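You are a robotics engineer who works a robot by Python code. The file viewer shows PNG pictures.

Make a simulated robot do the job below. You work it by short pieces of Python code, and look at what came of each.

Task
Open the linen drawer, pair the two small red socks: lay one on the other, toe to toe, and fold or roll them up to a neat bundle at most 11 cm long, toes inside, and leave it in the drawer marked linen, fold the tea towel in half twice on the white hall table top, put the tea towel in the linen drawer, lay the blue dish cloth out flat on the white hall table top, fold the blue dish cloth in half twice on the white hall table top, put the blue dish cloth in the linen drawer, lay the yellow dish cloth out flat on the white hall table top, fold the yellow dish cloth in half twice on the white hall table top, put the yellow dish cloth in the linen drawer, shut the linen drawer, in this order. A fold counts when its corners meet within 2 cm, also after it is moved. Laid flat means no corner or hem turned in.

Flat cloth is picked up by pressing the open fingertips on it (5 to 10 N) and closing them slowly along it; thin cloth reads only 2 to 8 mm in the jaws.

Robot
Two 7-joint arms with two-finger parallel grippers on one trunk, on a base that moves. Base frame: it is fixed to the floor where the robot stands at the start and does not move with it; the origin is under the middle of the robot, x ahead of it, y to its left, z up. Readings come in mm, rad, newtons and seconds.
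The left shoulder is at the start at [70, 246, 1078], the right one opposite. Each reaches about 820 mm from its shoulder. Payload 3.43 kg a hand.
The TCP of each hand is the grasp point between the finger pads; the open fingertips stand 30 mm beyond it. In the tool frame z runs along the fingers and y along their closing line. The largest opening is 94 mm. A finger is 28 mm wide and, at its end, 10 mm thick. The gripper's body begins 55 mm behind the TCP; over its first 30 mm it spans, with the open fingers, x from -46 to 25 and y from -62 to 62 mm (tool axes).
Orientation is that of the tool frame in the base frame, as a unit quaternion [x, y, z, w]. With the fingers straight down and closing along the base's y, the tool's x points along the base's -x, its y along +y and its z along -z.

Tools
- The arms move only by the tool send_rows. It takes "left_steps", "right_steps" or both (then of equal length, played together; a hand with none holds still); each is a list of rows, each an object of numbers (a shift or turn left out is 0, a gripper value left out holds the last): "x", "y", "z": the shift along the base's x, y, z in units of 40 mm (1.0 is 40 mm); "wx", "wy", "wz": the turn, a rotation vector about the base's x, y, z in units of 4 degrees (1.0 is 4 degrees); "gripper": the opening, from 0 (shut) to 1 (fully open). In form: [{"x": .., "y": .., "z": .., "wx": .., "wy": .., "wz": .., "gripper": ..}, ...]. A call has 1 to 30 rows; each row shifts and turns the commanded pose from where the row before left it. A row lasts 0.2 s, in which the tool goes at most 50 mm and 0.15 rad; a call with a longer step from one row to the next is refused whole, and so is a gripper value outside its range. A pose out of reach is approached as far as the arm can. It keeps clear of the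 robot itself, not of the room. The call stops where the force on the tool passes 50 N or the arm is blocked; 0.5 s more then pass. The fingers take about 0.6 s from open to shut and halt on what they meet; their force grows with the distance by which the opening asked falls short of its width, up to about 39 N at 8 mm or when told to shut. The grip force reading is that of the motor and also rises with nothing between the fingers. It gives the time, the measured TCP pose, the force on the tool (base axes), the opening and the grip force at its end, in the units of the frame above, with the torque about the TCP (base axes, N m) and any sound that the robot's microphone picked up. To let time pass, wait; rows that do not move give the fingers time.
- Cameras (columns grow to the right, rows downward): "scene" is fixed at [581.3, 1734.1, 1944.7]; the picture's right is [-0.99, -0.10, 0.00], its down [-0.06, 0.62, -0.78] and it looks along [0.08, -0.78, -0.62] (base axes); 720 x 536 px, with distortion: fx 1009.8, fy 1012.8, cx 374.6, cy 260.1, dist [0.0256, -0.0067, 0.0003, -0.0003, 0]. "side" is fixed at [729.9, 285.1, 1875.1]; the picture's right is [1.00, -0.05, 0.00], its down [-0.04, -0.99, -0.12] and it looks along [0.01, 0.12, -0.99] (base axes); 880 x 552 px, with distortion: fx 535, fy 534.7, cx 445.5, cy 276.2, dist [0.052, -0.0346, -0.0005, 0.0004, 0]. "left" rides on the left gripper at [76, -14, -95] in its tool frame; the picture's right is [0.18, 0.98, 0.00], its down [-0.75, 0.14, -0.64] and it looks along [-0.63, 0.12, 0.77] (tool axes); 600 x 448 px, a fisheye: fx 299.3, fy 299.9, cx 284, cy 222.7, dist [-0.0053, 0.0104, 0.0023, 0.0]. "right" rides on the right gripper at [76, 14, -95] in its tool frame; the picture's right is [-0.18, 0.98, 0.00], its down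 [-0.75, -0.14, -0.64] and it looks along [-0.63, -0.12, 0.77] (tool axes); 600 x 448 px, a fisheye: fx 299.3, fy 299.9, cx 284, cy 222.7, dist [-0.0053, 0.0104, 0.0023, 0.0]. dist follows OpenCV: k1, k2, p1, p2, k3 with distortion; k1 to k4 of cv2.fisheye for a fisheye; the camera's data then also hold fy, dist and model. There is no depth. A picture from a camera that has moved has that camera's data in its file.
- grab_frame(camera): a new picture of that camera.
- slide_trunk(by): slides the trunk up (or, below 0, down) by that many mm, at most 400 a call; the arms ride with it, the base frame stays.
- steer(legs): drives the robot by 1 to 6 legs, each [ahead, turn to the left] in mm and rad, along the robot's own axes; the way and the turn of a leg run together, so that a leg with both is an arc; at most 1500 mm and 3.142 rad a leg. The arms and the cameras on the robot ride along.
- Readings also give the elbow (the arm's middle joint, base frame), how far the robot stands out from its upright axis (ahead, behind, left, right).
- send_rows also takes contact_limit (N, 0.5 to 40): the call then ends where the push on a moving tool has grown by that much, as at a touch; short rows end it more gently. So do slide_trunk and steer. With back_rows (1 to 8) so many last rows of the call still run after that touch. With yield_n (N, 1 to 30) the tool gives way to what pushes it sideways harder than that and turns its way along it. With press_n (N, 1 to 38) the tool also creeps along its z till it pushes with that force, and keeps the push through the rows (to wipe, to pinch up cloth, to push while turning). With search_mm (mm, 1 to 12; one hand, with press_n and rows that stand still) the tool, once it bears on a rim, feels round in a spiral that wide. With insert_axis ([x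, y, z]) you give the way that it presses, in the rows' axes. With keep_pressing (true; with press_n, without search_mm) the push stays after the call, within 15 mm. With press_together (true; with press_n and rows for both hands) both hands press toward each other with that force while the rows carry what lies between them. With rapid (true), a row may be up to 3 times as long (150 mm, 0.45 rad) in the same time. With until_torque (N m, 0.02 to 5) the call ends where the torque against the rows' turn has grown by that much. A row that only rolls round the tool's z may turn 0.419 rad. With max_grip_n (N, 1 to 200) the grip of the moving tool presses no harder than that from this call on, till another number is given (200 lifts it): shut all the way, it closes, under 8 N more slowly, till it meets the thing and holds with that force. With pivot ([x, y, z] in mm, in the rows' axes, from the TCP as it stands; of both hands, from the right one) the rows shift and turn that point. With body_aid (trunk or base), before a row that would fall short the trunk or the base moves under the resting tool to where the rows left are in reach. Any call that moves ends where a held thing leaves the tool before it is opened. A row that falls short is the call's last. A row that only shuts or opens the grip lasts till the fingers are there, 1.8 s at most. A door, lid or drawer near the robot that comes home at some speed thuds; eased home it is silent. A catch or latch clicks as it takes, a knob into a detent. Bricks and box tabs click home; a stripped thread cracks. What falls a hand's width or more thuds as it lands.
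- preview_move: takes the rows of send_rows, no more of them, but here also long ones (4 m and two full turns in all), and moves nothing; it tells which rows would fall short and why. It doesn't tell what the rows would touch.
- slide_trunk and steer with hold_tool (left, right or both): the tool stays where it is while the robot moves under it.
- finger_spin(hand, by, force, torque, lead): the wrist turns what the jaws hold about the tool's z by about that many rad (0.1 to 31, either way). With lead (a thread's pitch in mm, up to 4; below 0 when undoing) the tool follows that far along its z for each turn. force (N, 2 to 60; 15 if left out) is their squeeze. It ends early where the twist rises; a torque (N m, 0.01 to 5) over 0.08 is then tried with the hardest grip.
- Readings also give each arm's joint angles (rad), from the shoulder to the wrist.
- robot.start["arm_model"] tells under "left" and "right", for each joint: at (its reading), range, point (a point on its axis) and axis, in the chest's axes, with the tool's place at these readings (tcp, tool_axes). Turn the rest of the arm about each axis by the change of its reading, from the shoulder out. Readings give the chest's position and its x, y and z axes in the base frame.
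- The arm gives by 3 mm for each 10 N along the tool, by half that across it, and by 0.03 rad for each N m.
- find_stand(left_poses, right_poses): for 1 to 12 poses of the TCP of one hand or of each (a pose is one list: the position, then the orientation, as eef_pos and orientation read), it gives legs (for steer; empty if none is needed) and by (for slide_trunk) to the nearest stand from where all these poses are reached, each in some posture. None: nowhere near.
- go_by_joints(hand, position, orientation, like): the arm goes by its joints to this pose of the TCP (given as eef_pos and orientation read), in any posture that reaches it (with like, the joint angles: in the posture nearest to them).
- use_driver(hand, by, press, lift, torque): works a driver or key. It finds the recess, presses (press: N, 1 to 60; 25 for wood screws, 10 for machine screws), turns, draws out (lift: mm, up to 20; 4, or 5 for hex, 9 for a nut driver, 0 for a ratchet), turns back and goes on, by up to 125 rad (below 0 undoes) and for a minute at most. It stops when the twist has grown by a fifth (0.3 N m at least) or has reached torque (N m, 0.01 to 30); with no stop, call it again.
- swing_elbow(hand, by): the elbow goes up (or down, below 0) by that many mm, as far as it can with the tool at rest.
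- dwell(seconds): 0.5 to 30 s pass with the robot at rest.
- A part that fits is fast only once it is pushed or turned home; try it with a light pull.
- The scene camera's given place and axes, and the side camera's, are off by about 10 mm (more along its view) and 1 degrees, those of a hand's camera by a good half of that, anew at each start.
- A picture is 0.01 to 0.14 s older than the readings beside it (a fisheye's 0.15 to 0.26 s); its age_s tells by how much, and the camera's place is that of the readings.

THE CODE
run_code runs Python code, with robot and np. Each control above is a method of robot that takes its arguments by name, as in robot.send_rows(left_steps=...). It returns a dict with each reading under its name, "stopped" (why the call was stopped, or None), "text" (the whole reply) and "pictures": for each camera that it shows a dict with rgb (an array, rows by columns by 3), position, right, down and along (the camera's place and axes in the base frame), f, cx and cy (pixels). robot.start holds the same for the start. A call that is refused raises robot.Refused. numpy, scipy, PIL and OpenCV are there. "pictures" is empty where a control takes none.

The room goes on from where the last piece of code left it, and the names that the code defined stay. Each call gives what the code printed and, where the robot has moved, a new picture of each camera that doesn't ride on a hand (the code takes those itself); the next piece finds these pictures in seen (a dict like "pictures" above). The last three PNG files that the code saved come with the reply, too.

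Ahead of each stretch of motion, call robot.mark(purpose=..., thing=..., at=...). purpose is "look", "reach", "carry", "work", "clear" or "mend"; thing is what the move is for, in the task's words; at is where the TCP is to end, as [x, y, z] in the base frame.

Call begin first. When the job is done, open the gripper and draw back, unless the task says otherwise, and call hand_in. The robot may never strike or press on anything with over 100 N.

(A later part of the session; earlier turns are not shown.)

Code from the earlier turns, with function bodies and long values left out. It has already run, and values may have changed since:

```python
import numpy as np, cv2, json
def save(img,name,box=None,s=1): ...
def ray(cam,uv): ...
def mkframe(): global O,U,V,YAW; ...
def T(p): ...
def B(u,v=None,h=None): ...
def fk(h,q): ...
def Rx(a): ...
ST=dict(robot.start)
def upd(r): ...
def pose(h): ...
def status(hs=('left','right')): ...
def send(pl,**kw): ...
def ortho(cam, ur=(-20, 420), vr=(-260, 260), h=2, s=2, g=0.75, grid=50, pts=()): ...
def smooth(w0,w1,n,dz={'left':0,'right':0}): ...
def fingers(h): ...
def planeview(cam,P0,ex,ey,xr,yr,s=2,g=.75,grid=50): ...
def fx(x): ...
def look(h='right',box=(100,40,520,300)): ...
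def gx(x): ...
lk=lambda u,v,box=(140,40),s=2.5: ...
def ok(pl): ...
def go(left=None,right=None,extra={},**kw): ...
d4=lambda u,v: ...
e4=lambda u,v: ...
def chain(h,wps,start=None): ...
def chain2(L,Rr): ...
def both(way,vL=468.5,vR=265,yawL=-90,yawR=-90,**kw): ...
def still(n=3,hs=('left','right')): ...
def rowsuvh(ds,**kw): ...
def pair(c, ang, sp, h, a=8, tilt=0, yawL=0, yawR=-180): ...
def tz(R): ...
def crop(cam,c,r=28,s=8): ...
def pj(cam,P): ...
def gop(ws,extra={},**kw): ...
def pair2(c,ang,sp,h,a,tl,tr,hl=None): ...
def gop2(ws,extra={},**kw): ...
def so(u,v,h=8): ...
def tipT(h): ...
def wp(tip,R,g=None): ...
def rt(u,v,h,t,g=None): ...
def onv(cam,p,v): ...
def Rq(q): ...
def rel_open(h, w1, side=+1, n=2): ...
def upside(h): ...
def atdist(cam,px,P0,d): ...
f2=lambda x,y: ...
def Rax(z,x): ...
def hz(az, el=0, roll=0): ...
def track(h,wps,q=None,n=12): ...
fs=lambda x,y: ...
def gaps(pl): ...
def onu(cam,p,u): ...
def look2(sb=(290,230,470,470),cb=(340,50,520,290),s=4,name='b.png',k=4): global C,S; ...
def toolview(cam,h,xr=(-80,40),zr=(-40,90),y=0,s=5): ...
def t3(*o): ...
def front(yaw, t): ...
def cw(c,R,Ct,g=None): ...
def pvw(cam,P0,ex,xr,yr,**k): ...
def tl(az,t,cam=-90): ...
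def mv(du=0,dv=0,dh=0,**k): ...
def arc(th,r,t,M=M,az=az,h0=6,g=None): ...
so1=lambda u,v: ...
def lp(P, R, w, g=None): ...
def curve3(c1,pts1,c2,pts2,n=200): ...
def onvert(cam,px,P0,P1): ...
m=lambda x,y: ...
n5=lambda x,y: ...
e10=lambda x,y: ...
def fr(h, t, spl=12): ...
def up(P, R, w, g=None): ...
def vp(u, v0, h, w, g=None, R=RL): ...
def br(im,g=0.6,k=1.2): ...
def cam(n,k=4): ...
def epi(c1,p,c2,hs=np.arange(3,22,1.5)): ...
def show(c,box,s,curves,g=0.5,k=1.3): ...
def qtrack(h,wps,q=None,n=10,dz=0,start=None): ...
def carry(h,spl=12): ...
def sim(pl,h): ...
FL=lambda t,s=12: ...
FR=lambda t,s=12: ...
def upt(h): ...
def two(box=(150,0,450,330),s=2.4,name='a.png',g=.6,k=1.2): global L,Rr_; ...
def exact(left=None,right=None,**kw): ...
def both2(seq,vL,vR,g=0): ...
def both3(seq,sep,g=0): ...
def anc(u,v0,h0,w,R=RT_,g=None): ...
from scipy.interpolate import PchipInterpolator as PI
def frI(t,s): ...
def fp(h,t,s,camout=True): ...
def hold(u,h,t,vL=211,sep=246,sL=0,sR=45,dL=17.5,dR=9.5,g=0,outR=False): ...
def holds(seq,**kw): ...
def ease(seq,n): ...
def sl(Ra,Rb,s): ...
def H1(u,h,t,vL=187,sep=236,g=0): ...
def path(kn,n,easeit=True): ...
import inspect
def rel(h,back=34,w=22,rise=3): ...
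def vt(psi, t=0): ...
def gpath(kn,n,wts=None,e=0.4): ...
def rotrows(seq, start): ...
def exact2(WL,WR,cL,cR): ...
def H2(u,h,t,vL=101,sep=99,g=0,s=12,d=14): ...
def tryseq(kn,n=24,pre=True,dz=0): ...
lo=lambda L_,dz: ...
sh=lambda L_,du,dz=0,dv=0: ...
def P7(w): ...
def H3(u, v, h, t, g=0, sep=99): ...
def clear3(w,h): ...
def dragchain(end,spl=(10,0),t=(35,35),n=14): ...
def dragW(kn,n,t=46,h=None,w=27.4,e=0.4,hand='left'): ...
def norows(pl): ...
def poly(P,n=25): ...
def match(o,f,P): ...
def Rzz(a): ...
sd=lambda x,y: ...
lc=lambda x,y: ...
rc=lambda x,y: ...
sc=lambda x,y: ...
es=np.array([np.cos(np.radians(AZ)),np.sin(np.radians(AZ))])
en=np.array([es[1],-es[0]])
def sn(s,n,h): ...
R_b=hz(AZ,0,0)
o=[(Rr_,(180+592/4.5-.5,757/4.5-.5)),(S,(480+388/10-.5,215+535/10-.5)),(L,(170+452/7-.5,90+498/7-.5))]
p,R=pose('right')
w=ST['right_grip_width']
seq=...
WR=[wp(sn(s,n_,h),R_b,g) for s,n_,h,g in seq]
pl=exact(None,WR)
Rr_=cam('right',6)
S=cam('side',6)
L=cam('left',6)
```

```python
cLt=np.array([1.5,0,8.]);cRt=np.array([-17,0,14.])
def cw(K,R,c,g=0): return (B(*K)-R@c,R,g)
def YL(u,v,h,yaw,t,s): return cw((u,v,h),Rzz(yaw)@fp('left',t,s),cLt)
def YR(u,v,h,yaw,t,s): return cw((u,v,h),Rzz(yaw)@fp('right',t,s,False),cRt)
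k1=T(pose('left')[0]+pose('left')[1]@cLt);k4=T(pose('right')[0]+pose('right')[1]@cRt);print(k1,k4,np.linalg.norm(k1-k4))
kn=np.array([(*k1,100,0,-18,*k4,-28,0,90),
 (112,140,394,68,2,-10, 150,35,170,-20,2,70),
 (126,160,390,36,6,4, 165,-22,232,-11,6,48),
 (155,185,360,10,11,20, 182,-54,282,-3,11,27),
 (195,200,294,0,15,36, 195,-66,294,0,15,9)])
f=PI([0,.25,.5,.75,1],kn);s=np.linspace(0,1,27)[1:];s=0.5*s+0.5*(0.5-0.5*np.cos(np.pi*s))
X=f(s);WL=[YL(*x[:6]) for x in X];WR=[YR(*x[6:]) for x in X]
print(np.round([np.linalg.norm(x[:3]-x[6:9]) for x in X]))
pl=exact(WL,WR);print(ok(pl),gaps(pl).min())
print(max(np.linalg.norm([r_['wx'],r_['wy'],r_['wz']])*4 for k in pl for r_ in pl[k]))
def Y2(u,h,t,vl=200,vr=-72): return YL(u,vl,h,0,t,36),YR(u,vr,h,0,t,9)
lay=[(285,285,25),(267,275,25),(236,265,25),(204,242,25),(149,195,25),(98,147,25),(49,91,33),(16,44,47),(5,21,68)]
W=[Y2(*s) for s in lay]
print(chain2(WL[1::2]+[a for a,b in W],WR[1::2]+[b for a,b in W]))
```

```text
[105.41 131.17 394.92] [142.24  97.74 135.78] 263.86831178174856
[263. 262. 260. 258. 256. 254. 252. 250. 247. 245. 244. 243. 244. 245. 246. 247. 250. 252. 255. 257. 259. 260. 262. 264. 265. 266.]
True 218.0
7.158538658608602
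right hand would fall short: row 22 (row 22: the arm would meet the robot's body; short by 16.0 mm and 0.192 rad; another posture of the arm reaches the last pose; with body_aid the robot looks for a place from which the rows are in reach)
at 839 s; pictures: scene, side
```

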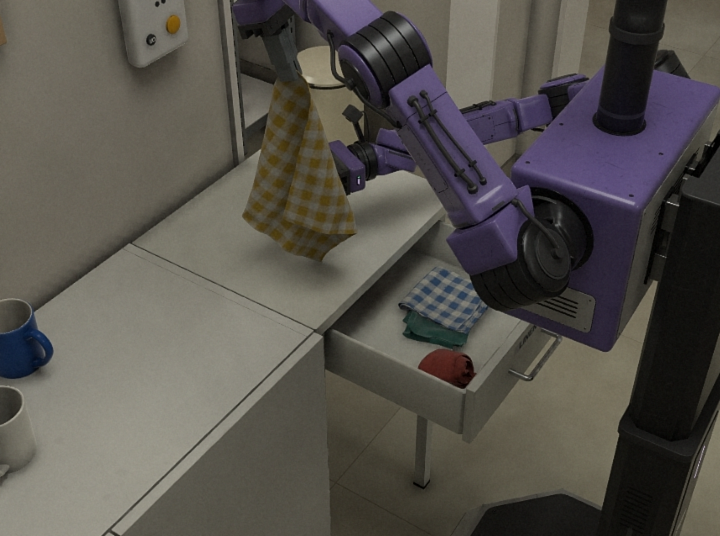

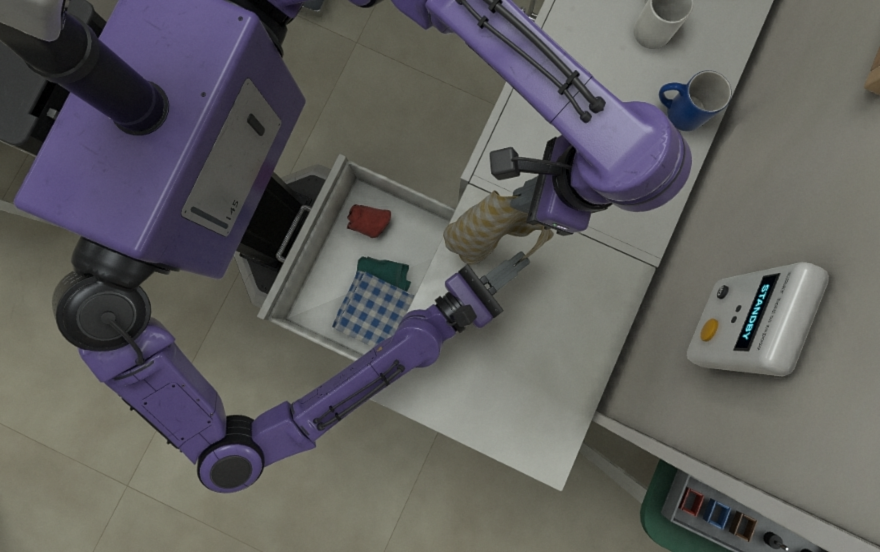

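```python
robot.mark(purpose='work',thing='yellow dish cloth',at=list(map(float,WR[-1][0])))
r=send(pl);status()
```

```text
left tcp [193.4 204.  301.3] tip [199.9 186.5 277.7] z [ 0.21 -0.58 -0.78] x [ 0.15  0.81 -0.56] F [ 0.6 -0.6 -1.9] w 1.8 g 39.7 q [ 2.05  0.75  1.21  1.38 -0.41 -1.3  -0.85]
right tcp [190.4 -51.5 310.4] tip [198.  -46.7 281.8] z [ 0.25  0.16 -0.95] x [-0.05  0.99  0.15] F [-0.3  0.4  0.1] w 1.8 g 37.2 q [ 2.56  0.11  0.47  1.38 -0.01 -1.16  2.34]
t 844.8 stopped None chest [-413.   29.  329.]
at 845 s; pictures: scene, side
```

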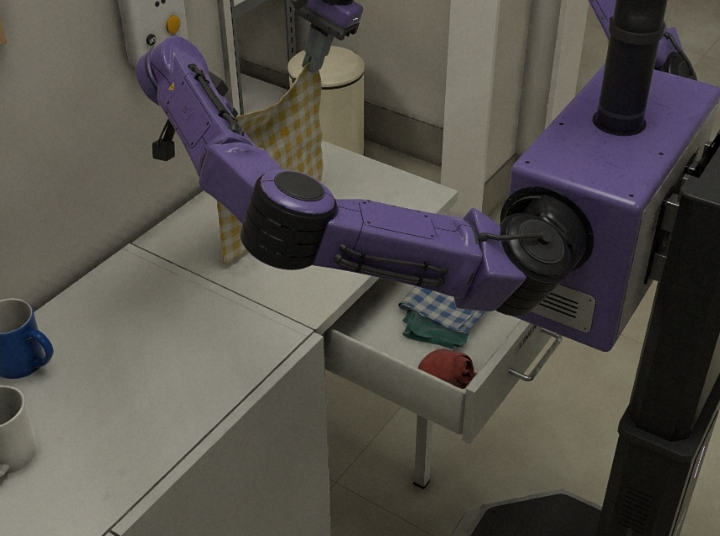

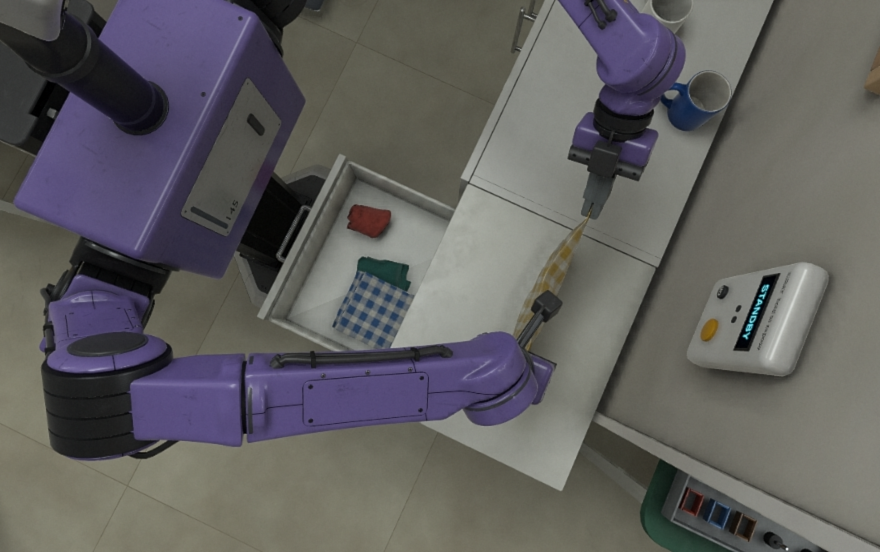

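```python
S=cam('side',6);L=cam('left',6);Rr_=cam('right',6);C=cam('scene',6)
save(br(C['rgb'],.7,1.3),'a.png',box=(170,20,400,300),s=3.6)
save(np.hstack([br(L['rgb'],.7,1.1),br(Rr_['rgb'],.7,1.1)]),'c.png',s=1.3)
print(T(np.array(ST['right_elbow'])),T(np.array(ST['left_elbow'])))
def trylay(lay,dv=0,n=26):
    seq=path(lay,n,False);W=[Y2(*s,vl=200+dv,vr=-72+dv) for s in seq]
    t=chain2([a for a,b in W],[b for a,b in W])
    import re
    rows=[int(x) for x in re.findall(r'row (\d+):',t)]
    print(dv,t[:330],[np.round(seq[r-1]) for r in rows]);print()
for dv in (0,-30,20):
    trylay([(195,294,15)]+lay,dv)
for q in qtrack('right',[Y2(*s)[1] for s in lay]): print(q)
```

```text
[-154.08 -227.9   557.07] [-148.85  460.5   426.07]
0 right hand would fall short: row 25 (row 25: the arm would meet the robot's body; short by 8.0 mm and 0.087 rad; another posture of the arm reaches the last pose; with body_aid the robot looks for a place from which the rows are in reach) [array([ 6., 25., 61.])]

-30 every row is in reach []

20 right hand would fall short: row 23 (row 23: the arm would meet the robot's body; short by 7.0 mm and 0.035 rad; another posture of the arm reaches the last pose; with body_aid the robot looks for a place from which the rows are in reach) [array([15., 42., 48.])]

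(array([ 2.33,  0.1 ,  0.54,  1.08, -0.22, -1.07,  2.3 ]), 0.0)
(array([ 2.38,  0.13,  0.53,  1.22, -0.28, -0.99,  2.33]), 0.0)
(array([ 2.48,  0.15,  0.49,  1.41, -0.3 , -0.89,  2.35]), 0.0)
(array([ 2.57,  0.14,  0.44,  1.59, -0.33, -0.74,  2.35]), 0.0)
(array([ 2.67,  0.06,  0.36,  1.87, -0.34, -0.48,  2.33]), 0.0)
(array([ 2.73, -0.07,  0.32,  2.08, -0.24, -0.22,  2.21]), 0.0)
(array([ 2.63, -0.06,  0.39,  2.31,  0.51,  0.38,  1.16]), 0.0)
(array([ 2.08,  0.37,  0.59,  2.42, -0.  ,  1.34,  0.55]), 0.0)
(array([ 1.72,  0.27,  0.54,  2.33, -0.74,  2.06,  0.29]), 0.0)
at 845 s; pictures: scene, side, a.png, c.png
```

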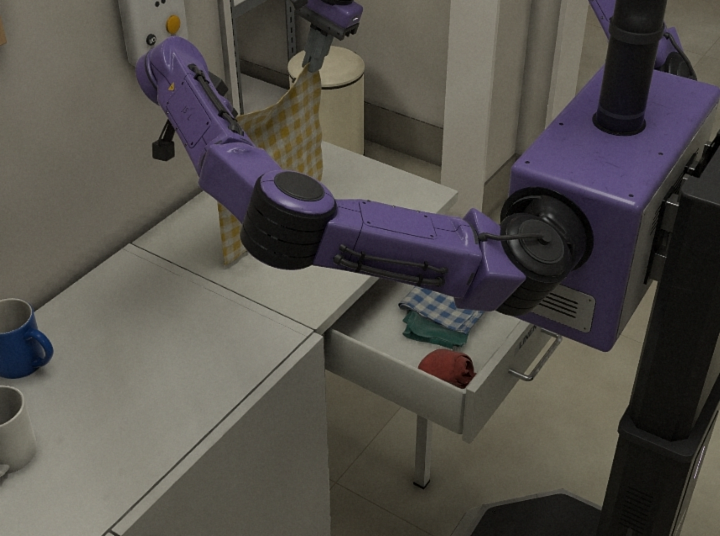

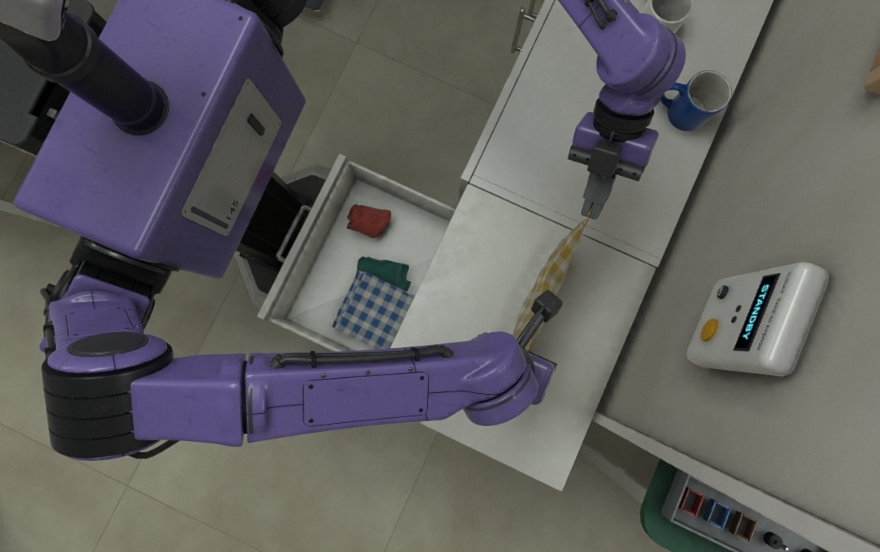

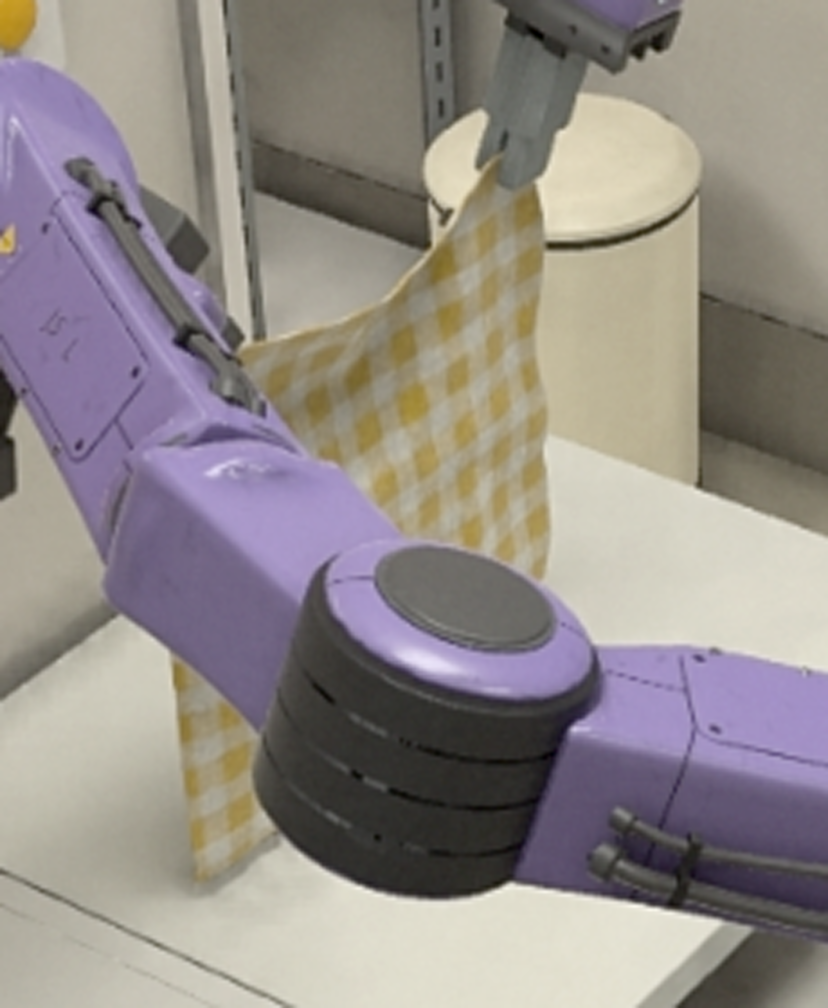

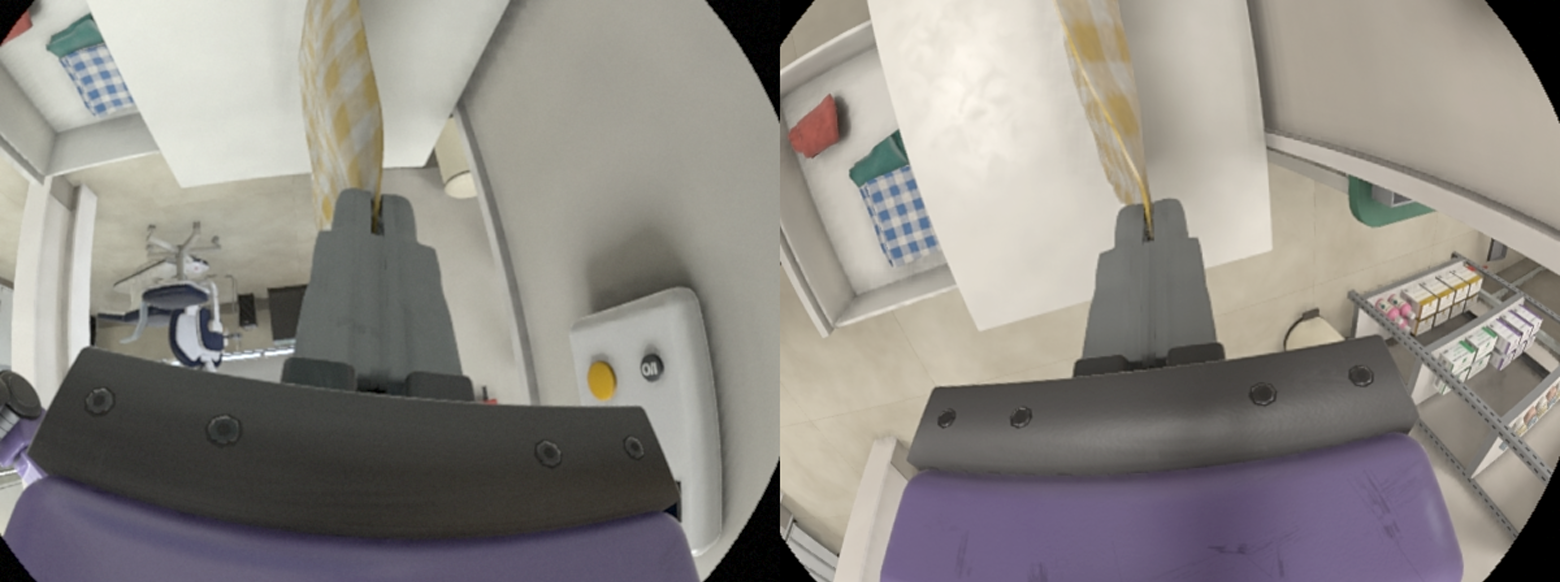

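```python
sc=lambda x,y:(C,(170+x/3.6-.5,20+y/3.6-.5))
print('bottom-left on plane u=200:',[ (lambda d,o:T(o+d*((u_-T(o)[0])/(d@U))).round())(ray(C,sc(197,882)[1]),C['position']) for u_ in (180,195,210)])
for p in [(245,345),(310,328),(385,300),(430,250),(470,195)]:
    d=ray(C,sc(*p)[1]);o=C['position'];print(p,[T(o+d*((u_-T(o)[0])/(d@U))).round() for u_ in (185,195)])
save(br(S['rgb'],.7,1.15),'a.png',box=(490,190,630,380),s=5)
fold=[(-45,10,76),(-20,8,76),(-18,30,63),(-2,75,43),(10,135,22),(5,200,8),(-62,261,0),(50,245,0),(250,132,10),(180,130,12),(106,97,36),(82,66,50),(58,23,66)]
for dv in (-12,-20,-30):
    W=[Y2(*s,vl=200+dv,vr=-73+dv) for s in path([(195,294,15)]+lay,14,False)]+[H1(*s,vL=181+dv) for s in fold]
    print(dv,chain2([a for a,b in W],[b for a,b in W]))
```

```text
bottom-left on plane u=200: [array([180., 229.,  51.]), array([195., 213.,  34.]), array([210., 198.,  16.])]
(245, 345) [array([185., 159., 296.]), array([195., 148., 287.])]
(310, 328) [array([185., 116., 283.]), array([195., 105., 274.])]
(385, 300) [array([185.,  64., 272.]), array([195.,  52., 262.])]
(430, 250) [array([185.,  30., 281.]), array([195.,  18., 272.])]
(470, 195) [array([185.,  -0., 294.]), array([195., -13., 286.])]
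-12 left hand would fall short: row 19, 20, 21, 22, 23, 24, 25 (row 19: joint 7 at its end (1 is at the shoulder); short by 11.0 mm and 0.07 rad; another posture of the arm reaches the last pose; with body_aid the robot looks for a place from which the rows are in reach)
-20 left hand would fall short: row 19, 20, 21, 22, 23, 24, 25 (row 19: joint 7 at its end (1 is at the shoulder); short by 12.0 mm and 0.07 rad; another posture of the arm reaches the last pose; with body_aid the robot looks for a place from which the rows are in reach)
right hand would fall short: row 15 (row 15: the arm would meet the robot's body; short by 39.0 mm and 0.157 rad; another posture of the arm reaches the last pose; with body_aid the robot looks for a place from which the rows are in reach)
-30 left hand would fall short: row 19, 20, 21, 22, 23, 24, 25 (row 19: joint 7 at its end (1 is at the shoulder); short by 15.0 mm and 0.087 rad; another posture of the arm reaches the last pose; with body_aid the robot looks for a place from which the rows are in reach)
right hand would fall short: row 15 (row 15: the arm would meet the robot's body; short by 19.0 mm and 0.07 rad; another posture of the arm reaches the last pose; with body_aid the robot looks for a place from which the rows are in reach)
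at 845 s; pictures: scene, side, a.png
```

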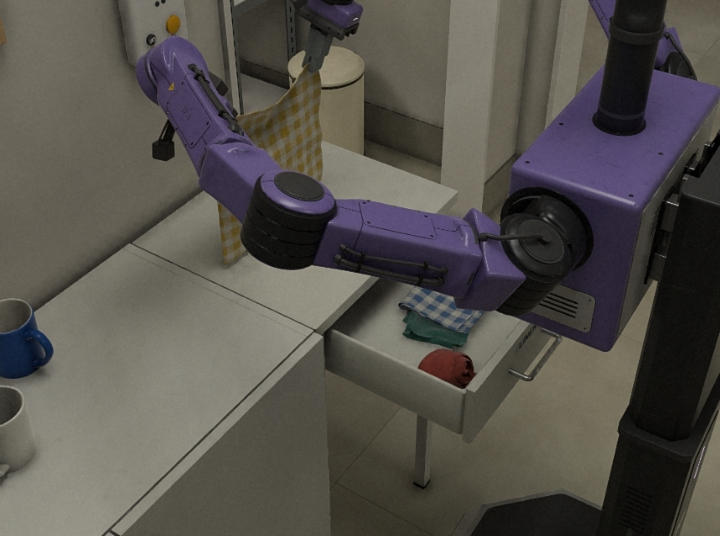

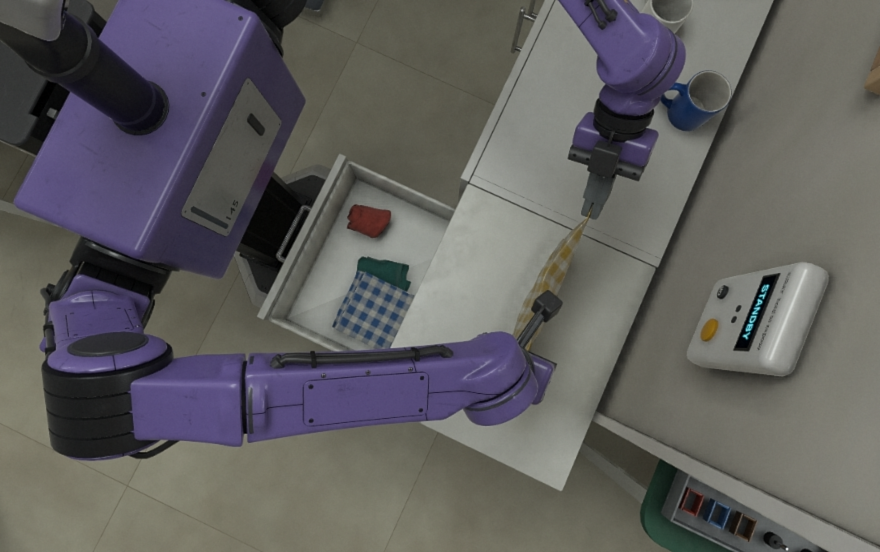

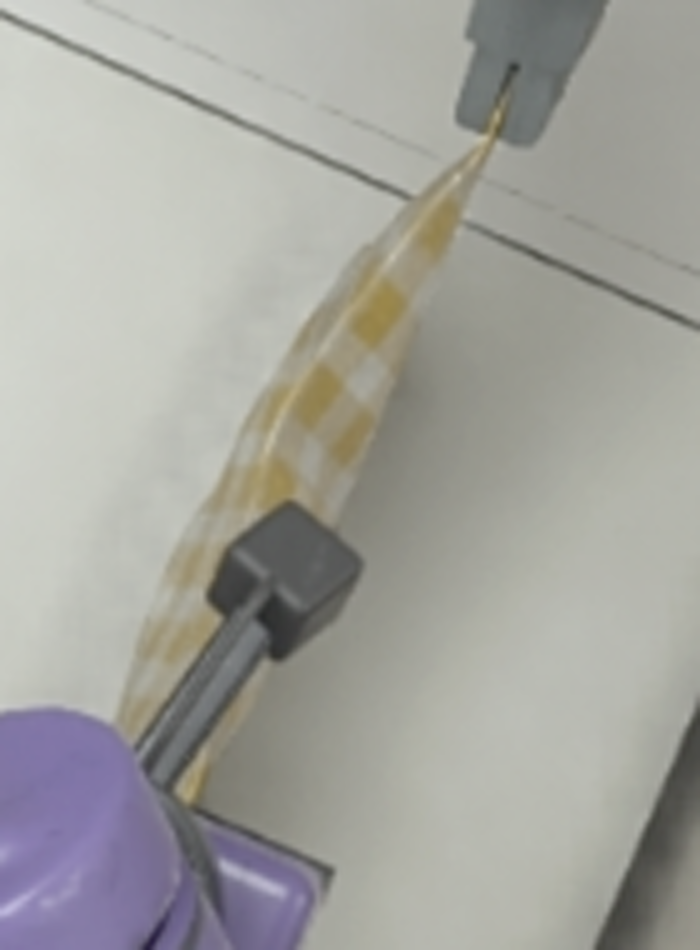

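```python
def HF(u,h,t,vl,vr,sL,sR,outR=False): # by the hem's corners
    dL=16-14*np.sin(np.radians(sL))*0.8;dR=16-14*np.sin(np.radians(sR))*0.8
    return hold(u,h,t,vL=vl-19,sep=vl-vr-38,sL=sL,sR=sR,dL=dL,dR=dR,outR=outR)
import re
for dv in (-12,-30):
  for sL,sR in ((14,0),(20,10),(26,20)):
    W=[Y2(*s,vl=200+dv,vr=-72+dv) for s in path([(195,294,15)]+lay,14,False)]+[HF(*s,200+dv,-72+dv,sL,sR) for s in fold]
    t=chain2([a for a,b in W],[b for a,b in W])
    print(dv,sL,sR,re.findall(r'(left|right) hand would fall short: (row [\d, ]+)\(row \d+: ([^;]*)',t) or t)
```

```text
-12 14 0 [('left', 'row 18, 19, 20, 21, 22 ', 'joint 4 at its end (1 is at the shoulder)'), ('right', 'row 14 ', "the arm would meet the robot's body")]
-12 20 10 [('left', 'row 18, 19, 20, 21, 22 ', 'joint 4 at its end (1 is at the shoulder)'), ('right', 'row 14, 18, 19, 20, 21, 22 ', "the arm would meet the robot's body")]
-12 26 20 [('right', 'row 14, 18, 19, 20, 21, 22 ', "the arm would meet the robot's body")]
-30 14 0 [('left', 'row 18, 19, 20, 21, 22 ', 'joint 4 at its end (1 is at the shoulder)'), ('right', 'row 15 ', "the arm would meet the robot's body")]
-30 20 10 [('left', 'row 18, 19, 20, 21, 22 ', 'joint 4 at its end (1 is at the shoulder)'), ('right', 'row 15, 18, 19, 20, 21, 22, 23 ', "the arm would meet the robot's body")]
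-30 26 20 [('right', 'row 15, 18, 19, 20, 21, 22, 23 ', "the arm would meet the robot's body")]
at 845 s; pictures: scene, side
```

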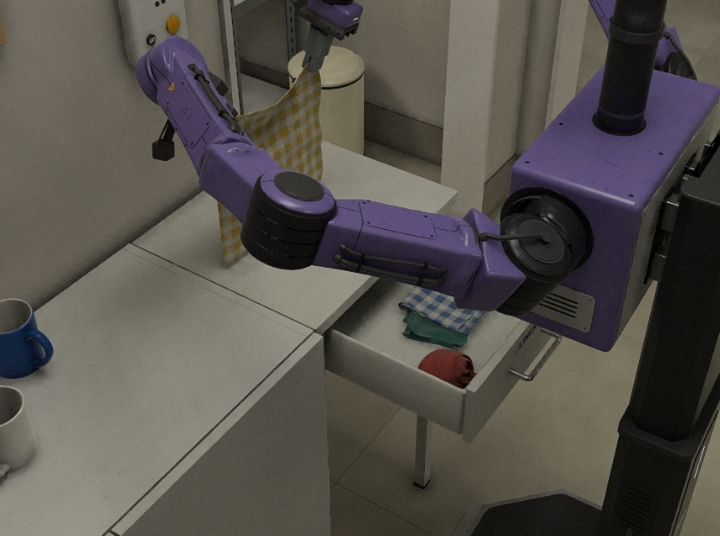

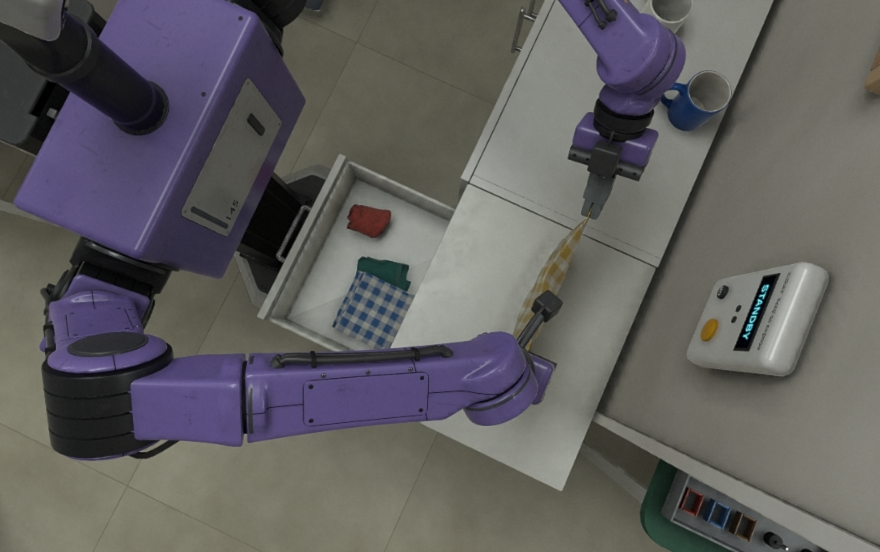

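```python
lay2=[(195,294,15),(262,293,22),(290,284,25),(272,274,25),(240,264,25),(208,241,25),(153,194,25),(102,146,25),(53,92,33)]
k=np.array(lay2,float)
seqa=gpath([(195,294,15,200,-66),(250,295,21,180,-89),(288,287,25,172,-98.5)],9,(1,1,2,1,0),e=0.7)
seqb=[(*s,172,-98.5) for s in path([(288,287,25),(271,275,25),(240,265,25),(208,242,25),(153,195,25),(102,147,25),(53,92,33)],19)]
W=[Y2(*s) for s in seqa+seqb]
tailW=[Y2(*s,172,-98.5) for s in path([(53,92,33),(20,46,47),(8,24,68)],8)]
print(chain2([a for a,b in W[::2]+[W[-1]]+tailW],[b for a,b in W[::2]+[W[-1]]+tailW]))
pl=exact([a for a,b in W],[b for a,b in W])
if ok(pl):
    robot.mark(purpose='work',thing='yellow dish cloth',at=list(map(float,W[-1][0][0])))
    r=send(pl)
status()
S=cam('side');C=cam('scene')
save(ortho(S,(-60,400),(-200,240),3,2.2,g=.7),'b.png')
two((0,0,600,448),1.3,'c.png')
```

```text
every row is in reach
left tcp [ 48.5 174.8  98.6] tip [ 61.5 157.1  78.2] z [ 0.43 -0.59 -0.68] x [ 0.32  0.81 -0.5 ] F [ 1.3 -0.6 -1.5] w 1.8 g 38.6 q [ 1.96  1.12  0.82  2.22 -1.76 -0.39 -0.49]
right tcp [ 43.8 -84.5 106.2] tip [ 60.  -79.9  81.3] z [ 0.54  0.15 -0.83] x [-0.08  0.99  0.13] F [0.5 0.1 1.3] w 1.8 g 37.5 q [ 2.67 -0.11  0.29  2.34  0.16  0.33  1.52]
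t 852.2 stopped None chest [-413.   28.  328.]
at 852 s; pictures: scene, side, b.png, c.png
```

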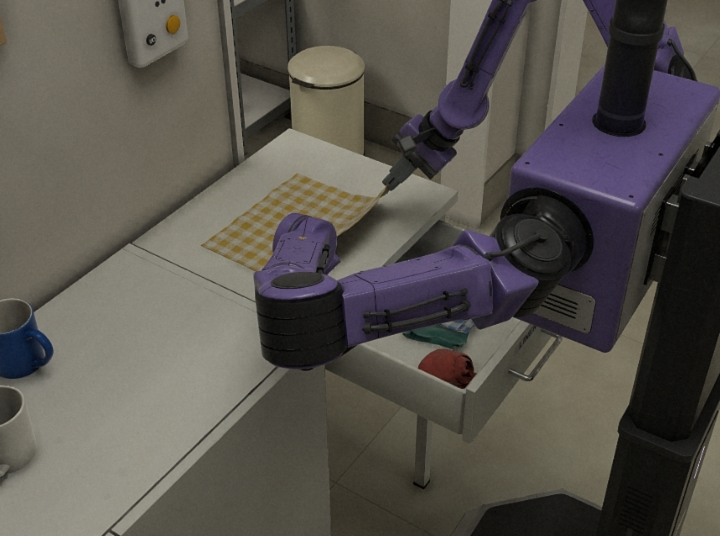

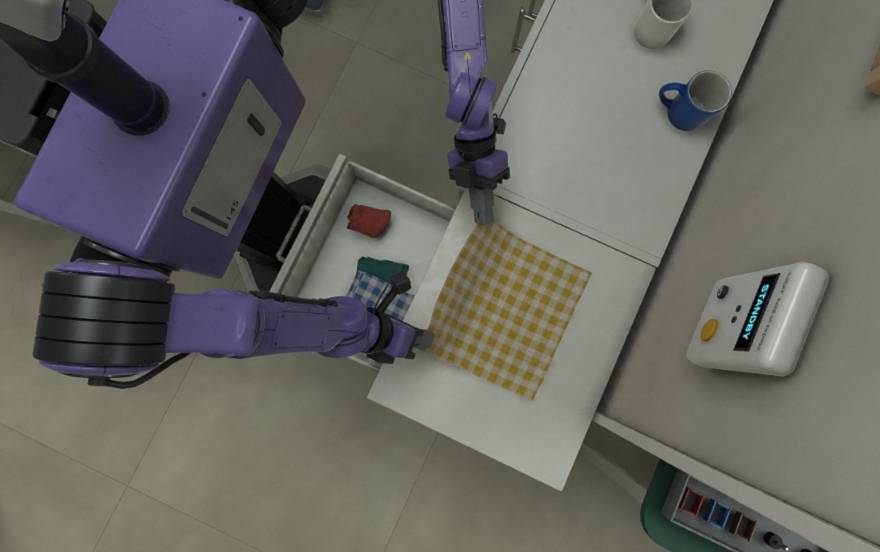

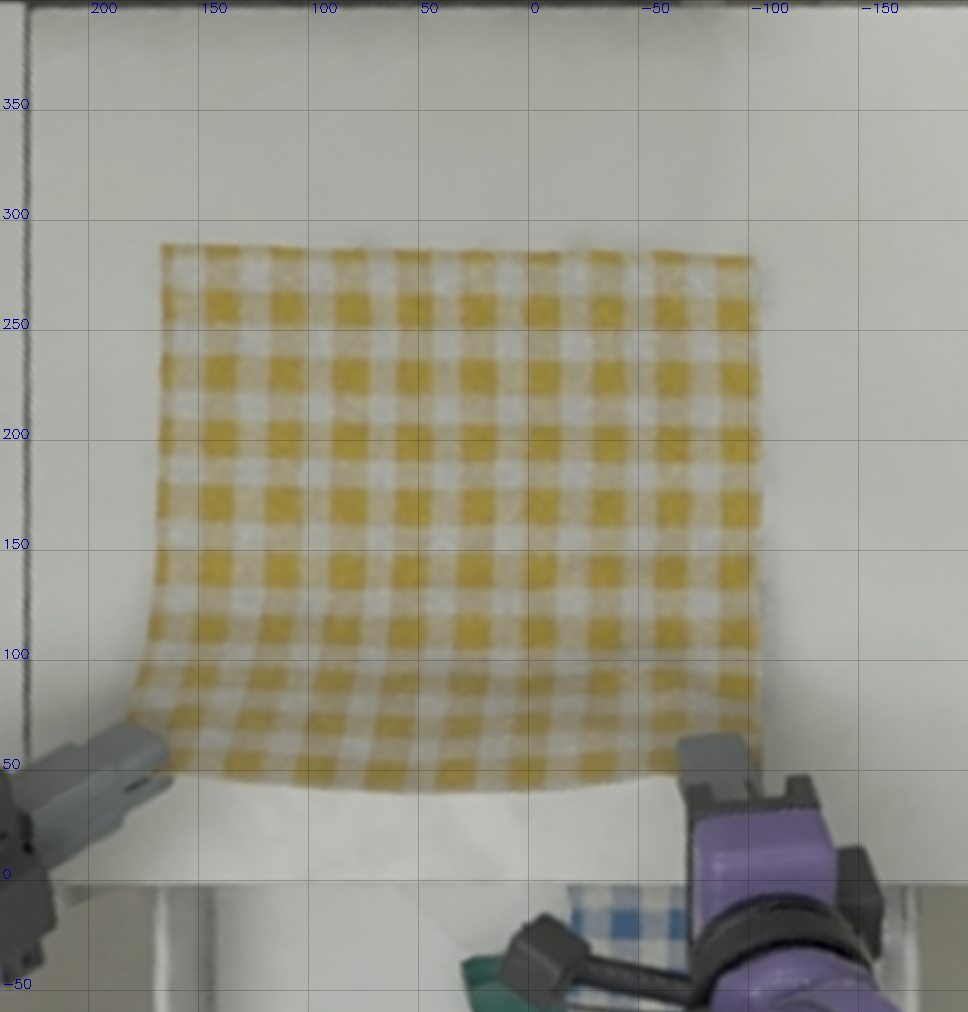

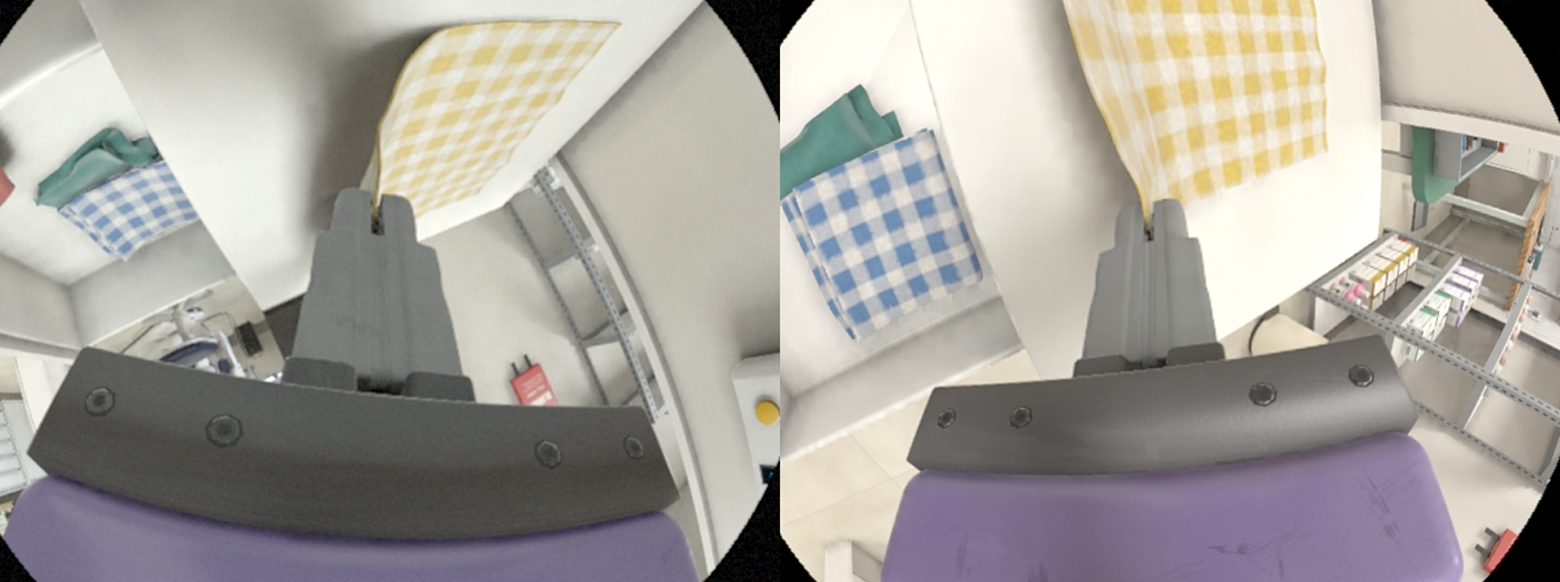

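```python
W=[Y2(*s,172,-98.5) for s in path([(53,92,33),(24,47,47),(12,24,68)],10)]
pl=exact([a for a,b in W],[b for a,b in W])
if ok(pl):
    robot.mark(purpose='work',thing='yellow dish cloth',at=list(map(float,W[-1][0][0])))
    r=send(pl);status()
    WL,WR=rel('left',34),rel('right',34)
    pl=exact(WL,WR)
    if r['stopped'] is None and ok(pl):
        robot.mark(purpose='clear',thing='yellow dish cloth',at=list(map(float,WL[-1][0])))
        r=send(pl)
status()
S=cam('side');C=cam('scene')
save(ortho(S,(-60,400),(-200,240),3,2.2,g=.7),'b.png')
two((0,0,600,448),1.3,'c.png')
```

```text
10 rows: left hand would fall short: row 9 (row 9: joint 3, 5 at its end (1 is at the shoulder); short by 3.0 mm and 0.052 rad; another posture of the arm reaches the last pose; with body_aid the robot looks for a place from which the rows are in reach)
left tcp [ 48.5 174.8  98.6] tip [ 61.5 157.1  78.2] z [ 0.43 -0.59 -0.68] x [ 0.32  0.81 -0.5 ] F [ 1.3 -0.6 -1.5] w 1.8 g 38.6 q [ 1.96  1.12  0.82  2.22 -1.76 -0.39 -0.49]
right tcp [ 43.8 -84.5 106.2] tip [ 60.  -79.9  81.3] z [ 0.54  0.15 -0.83] x [-0.08  0.99  0.13] F [0.5 0.1 1.3] w 1.8 g 37.5 q [ 2.67 -0.11  0.29  2.34  0.16  0.33  1.52]
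t 852.2 stopped None chest [-413.   28.  328.]
at 852 s; pictures: scene, side, b.png, c.png
```

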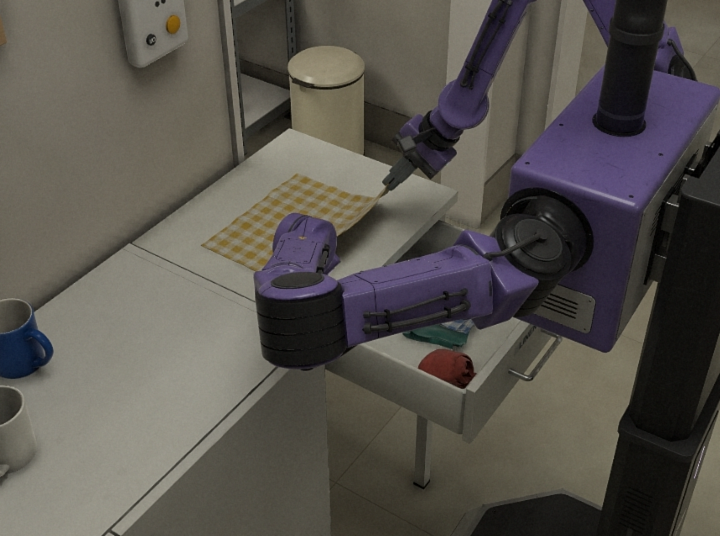

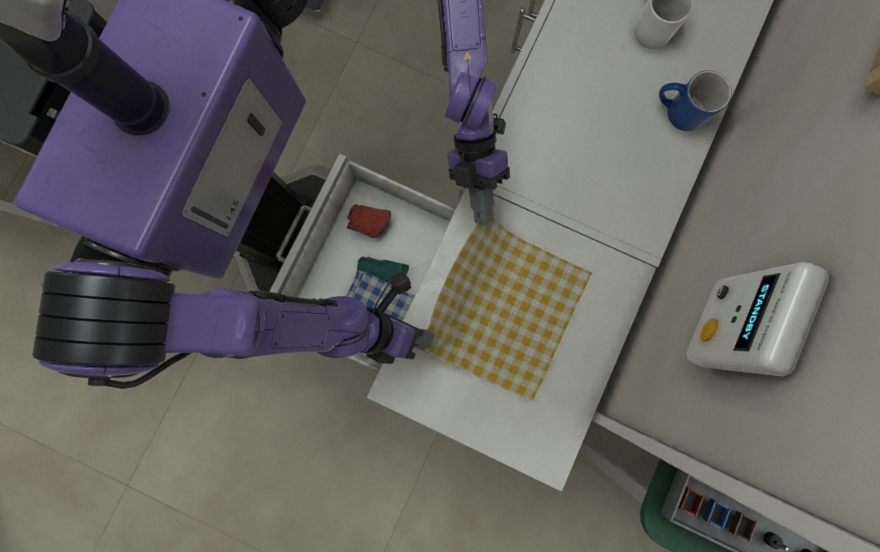

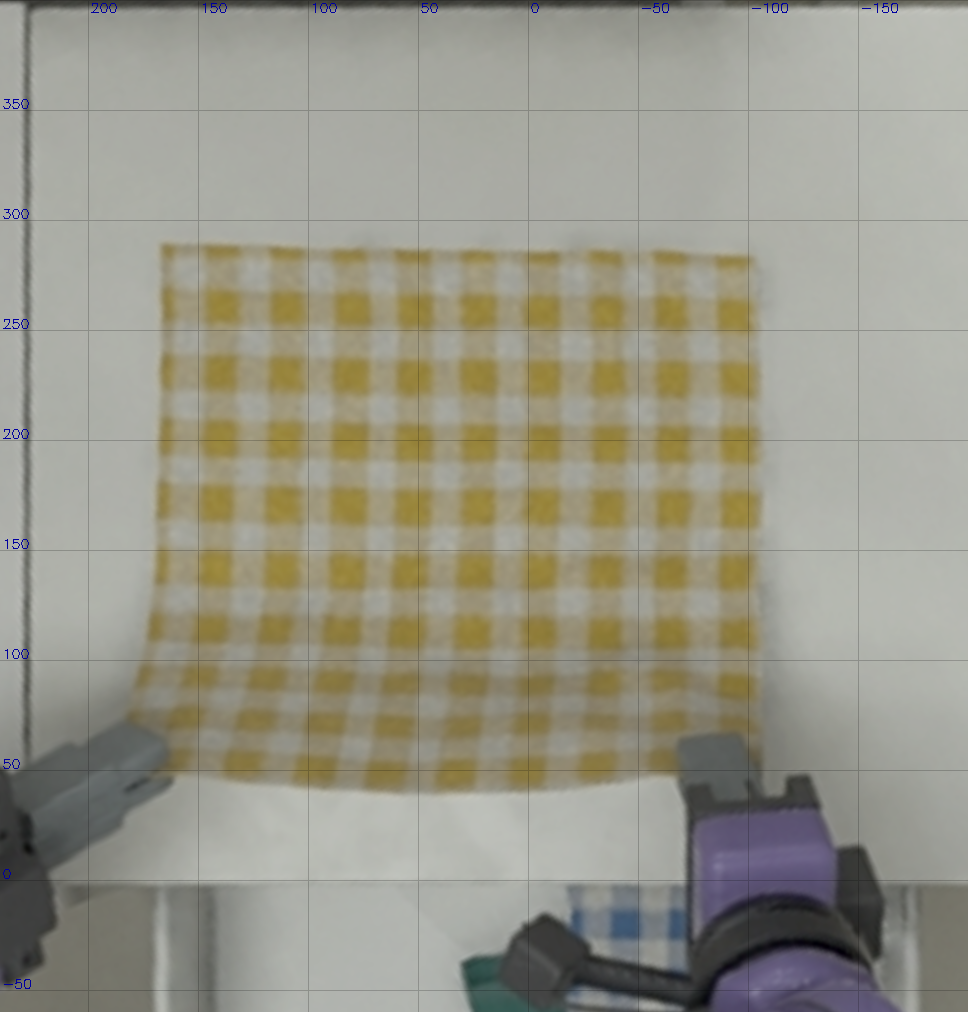

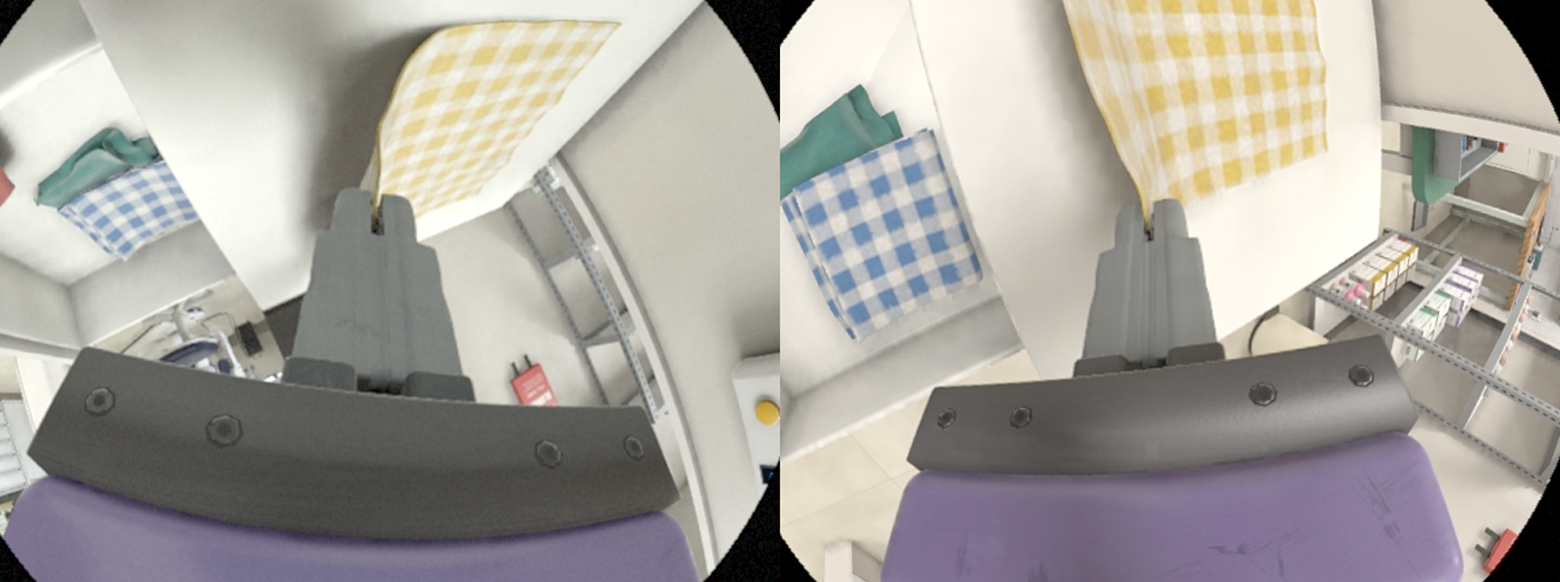

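```python
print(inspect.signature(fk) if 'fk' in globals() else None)
for t,s in ((68,36),(55,36),(50,32),(50,28),(56,26),(45,36)):
    Wl=[YL(24,172,50,0,(33+t)/2+2,(36+s)/2),YL(14,172,29,0,t,s)]
    q=qtrack('left',Wl)
    print(t,s,q[-1],chain('left',Wl)[:120])
```

```text
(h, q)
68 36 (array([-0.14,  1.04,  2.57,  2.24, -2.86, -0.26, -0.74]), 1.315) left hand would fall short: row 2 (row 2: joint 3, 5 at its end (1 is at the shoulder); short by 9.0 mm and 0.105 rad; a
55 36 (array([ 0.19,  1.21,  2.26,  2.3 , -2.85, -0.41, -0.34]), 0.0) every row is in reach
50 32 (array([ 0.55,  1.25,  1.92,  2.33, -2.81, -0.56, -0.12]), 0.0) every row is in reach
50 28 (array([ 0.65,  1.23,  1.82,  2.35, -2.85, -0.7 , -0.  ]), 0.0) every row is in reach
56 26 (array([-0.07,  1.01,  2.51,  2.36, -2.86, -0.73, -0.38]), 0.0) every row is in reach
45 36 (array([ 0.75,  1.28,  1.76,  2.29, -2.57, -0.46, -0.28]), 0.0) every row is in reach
at 852 s; pictures: scene, side
```

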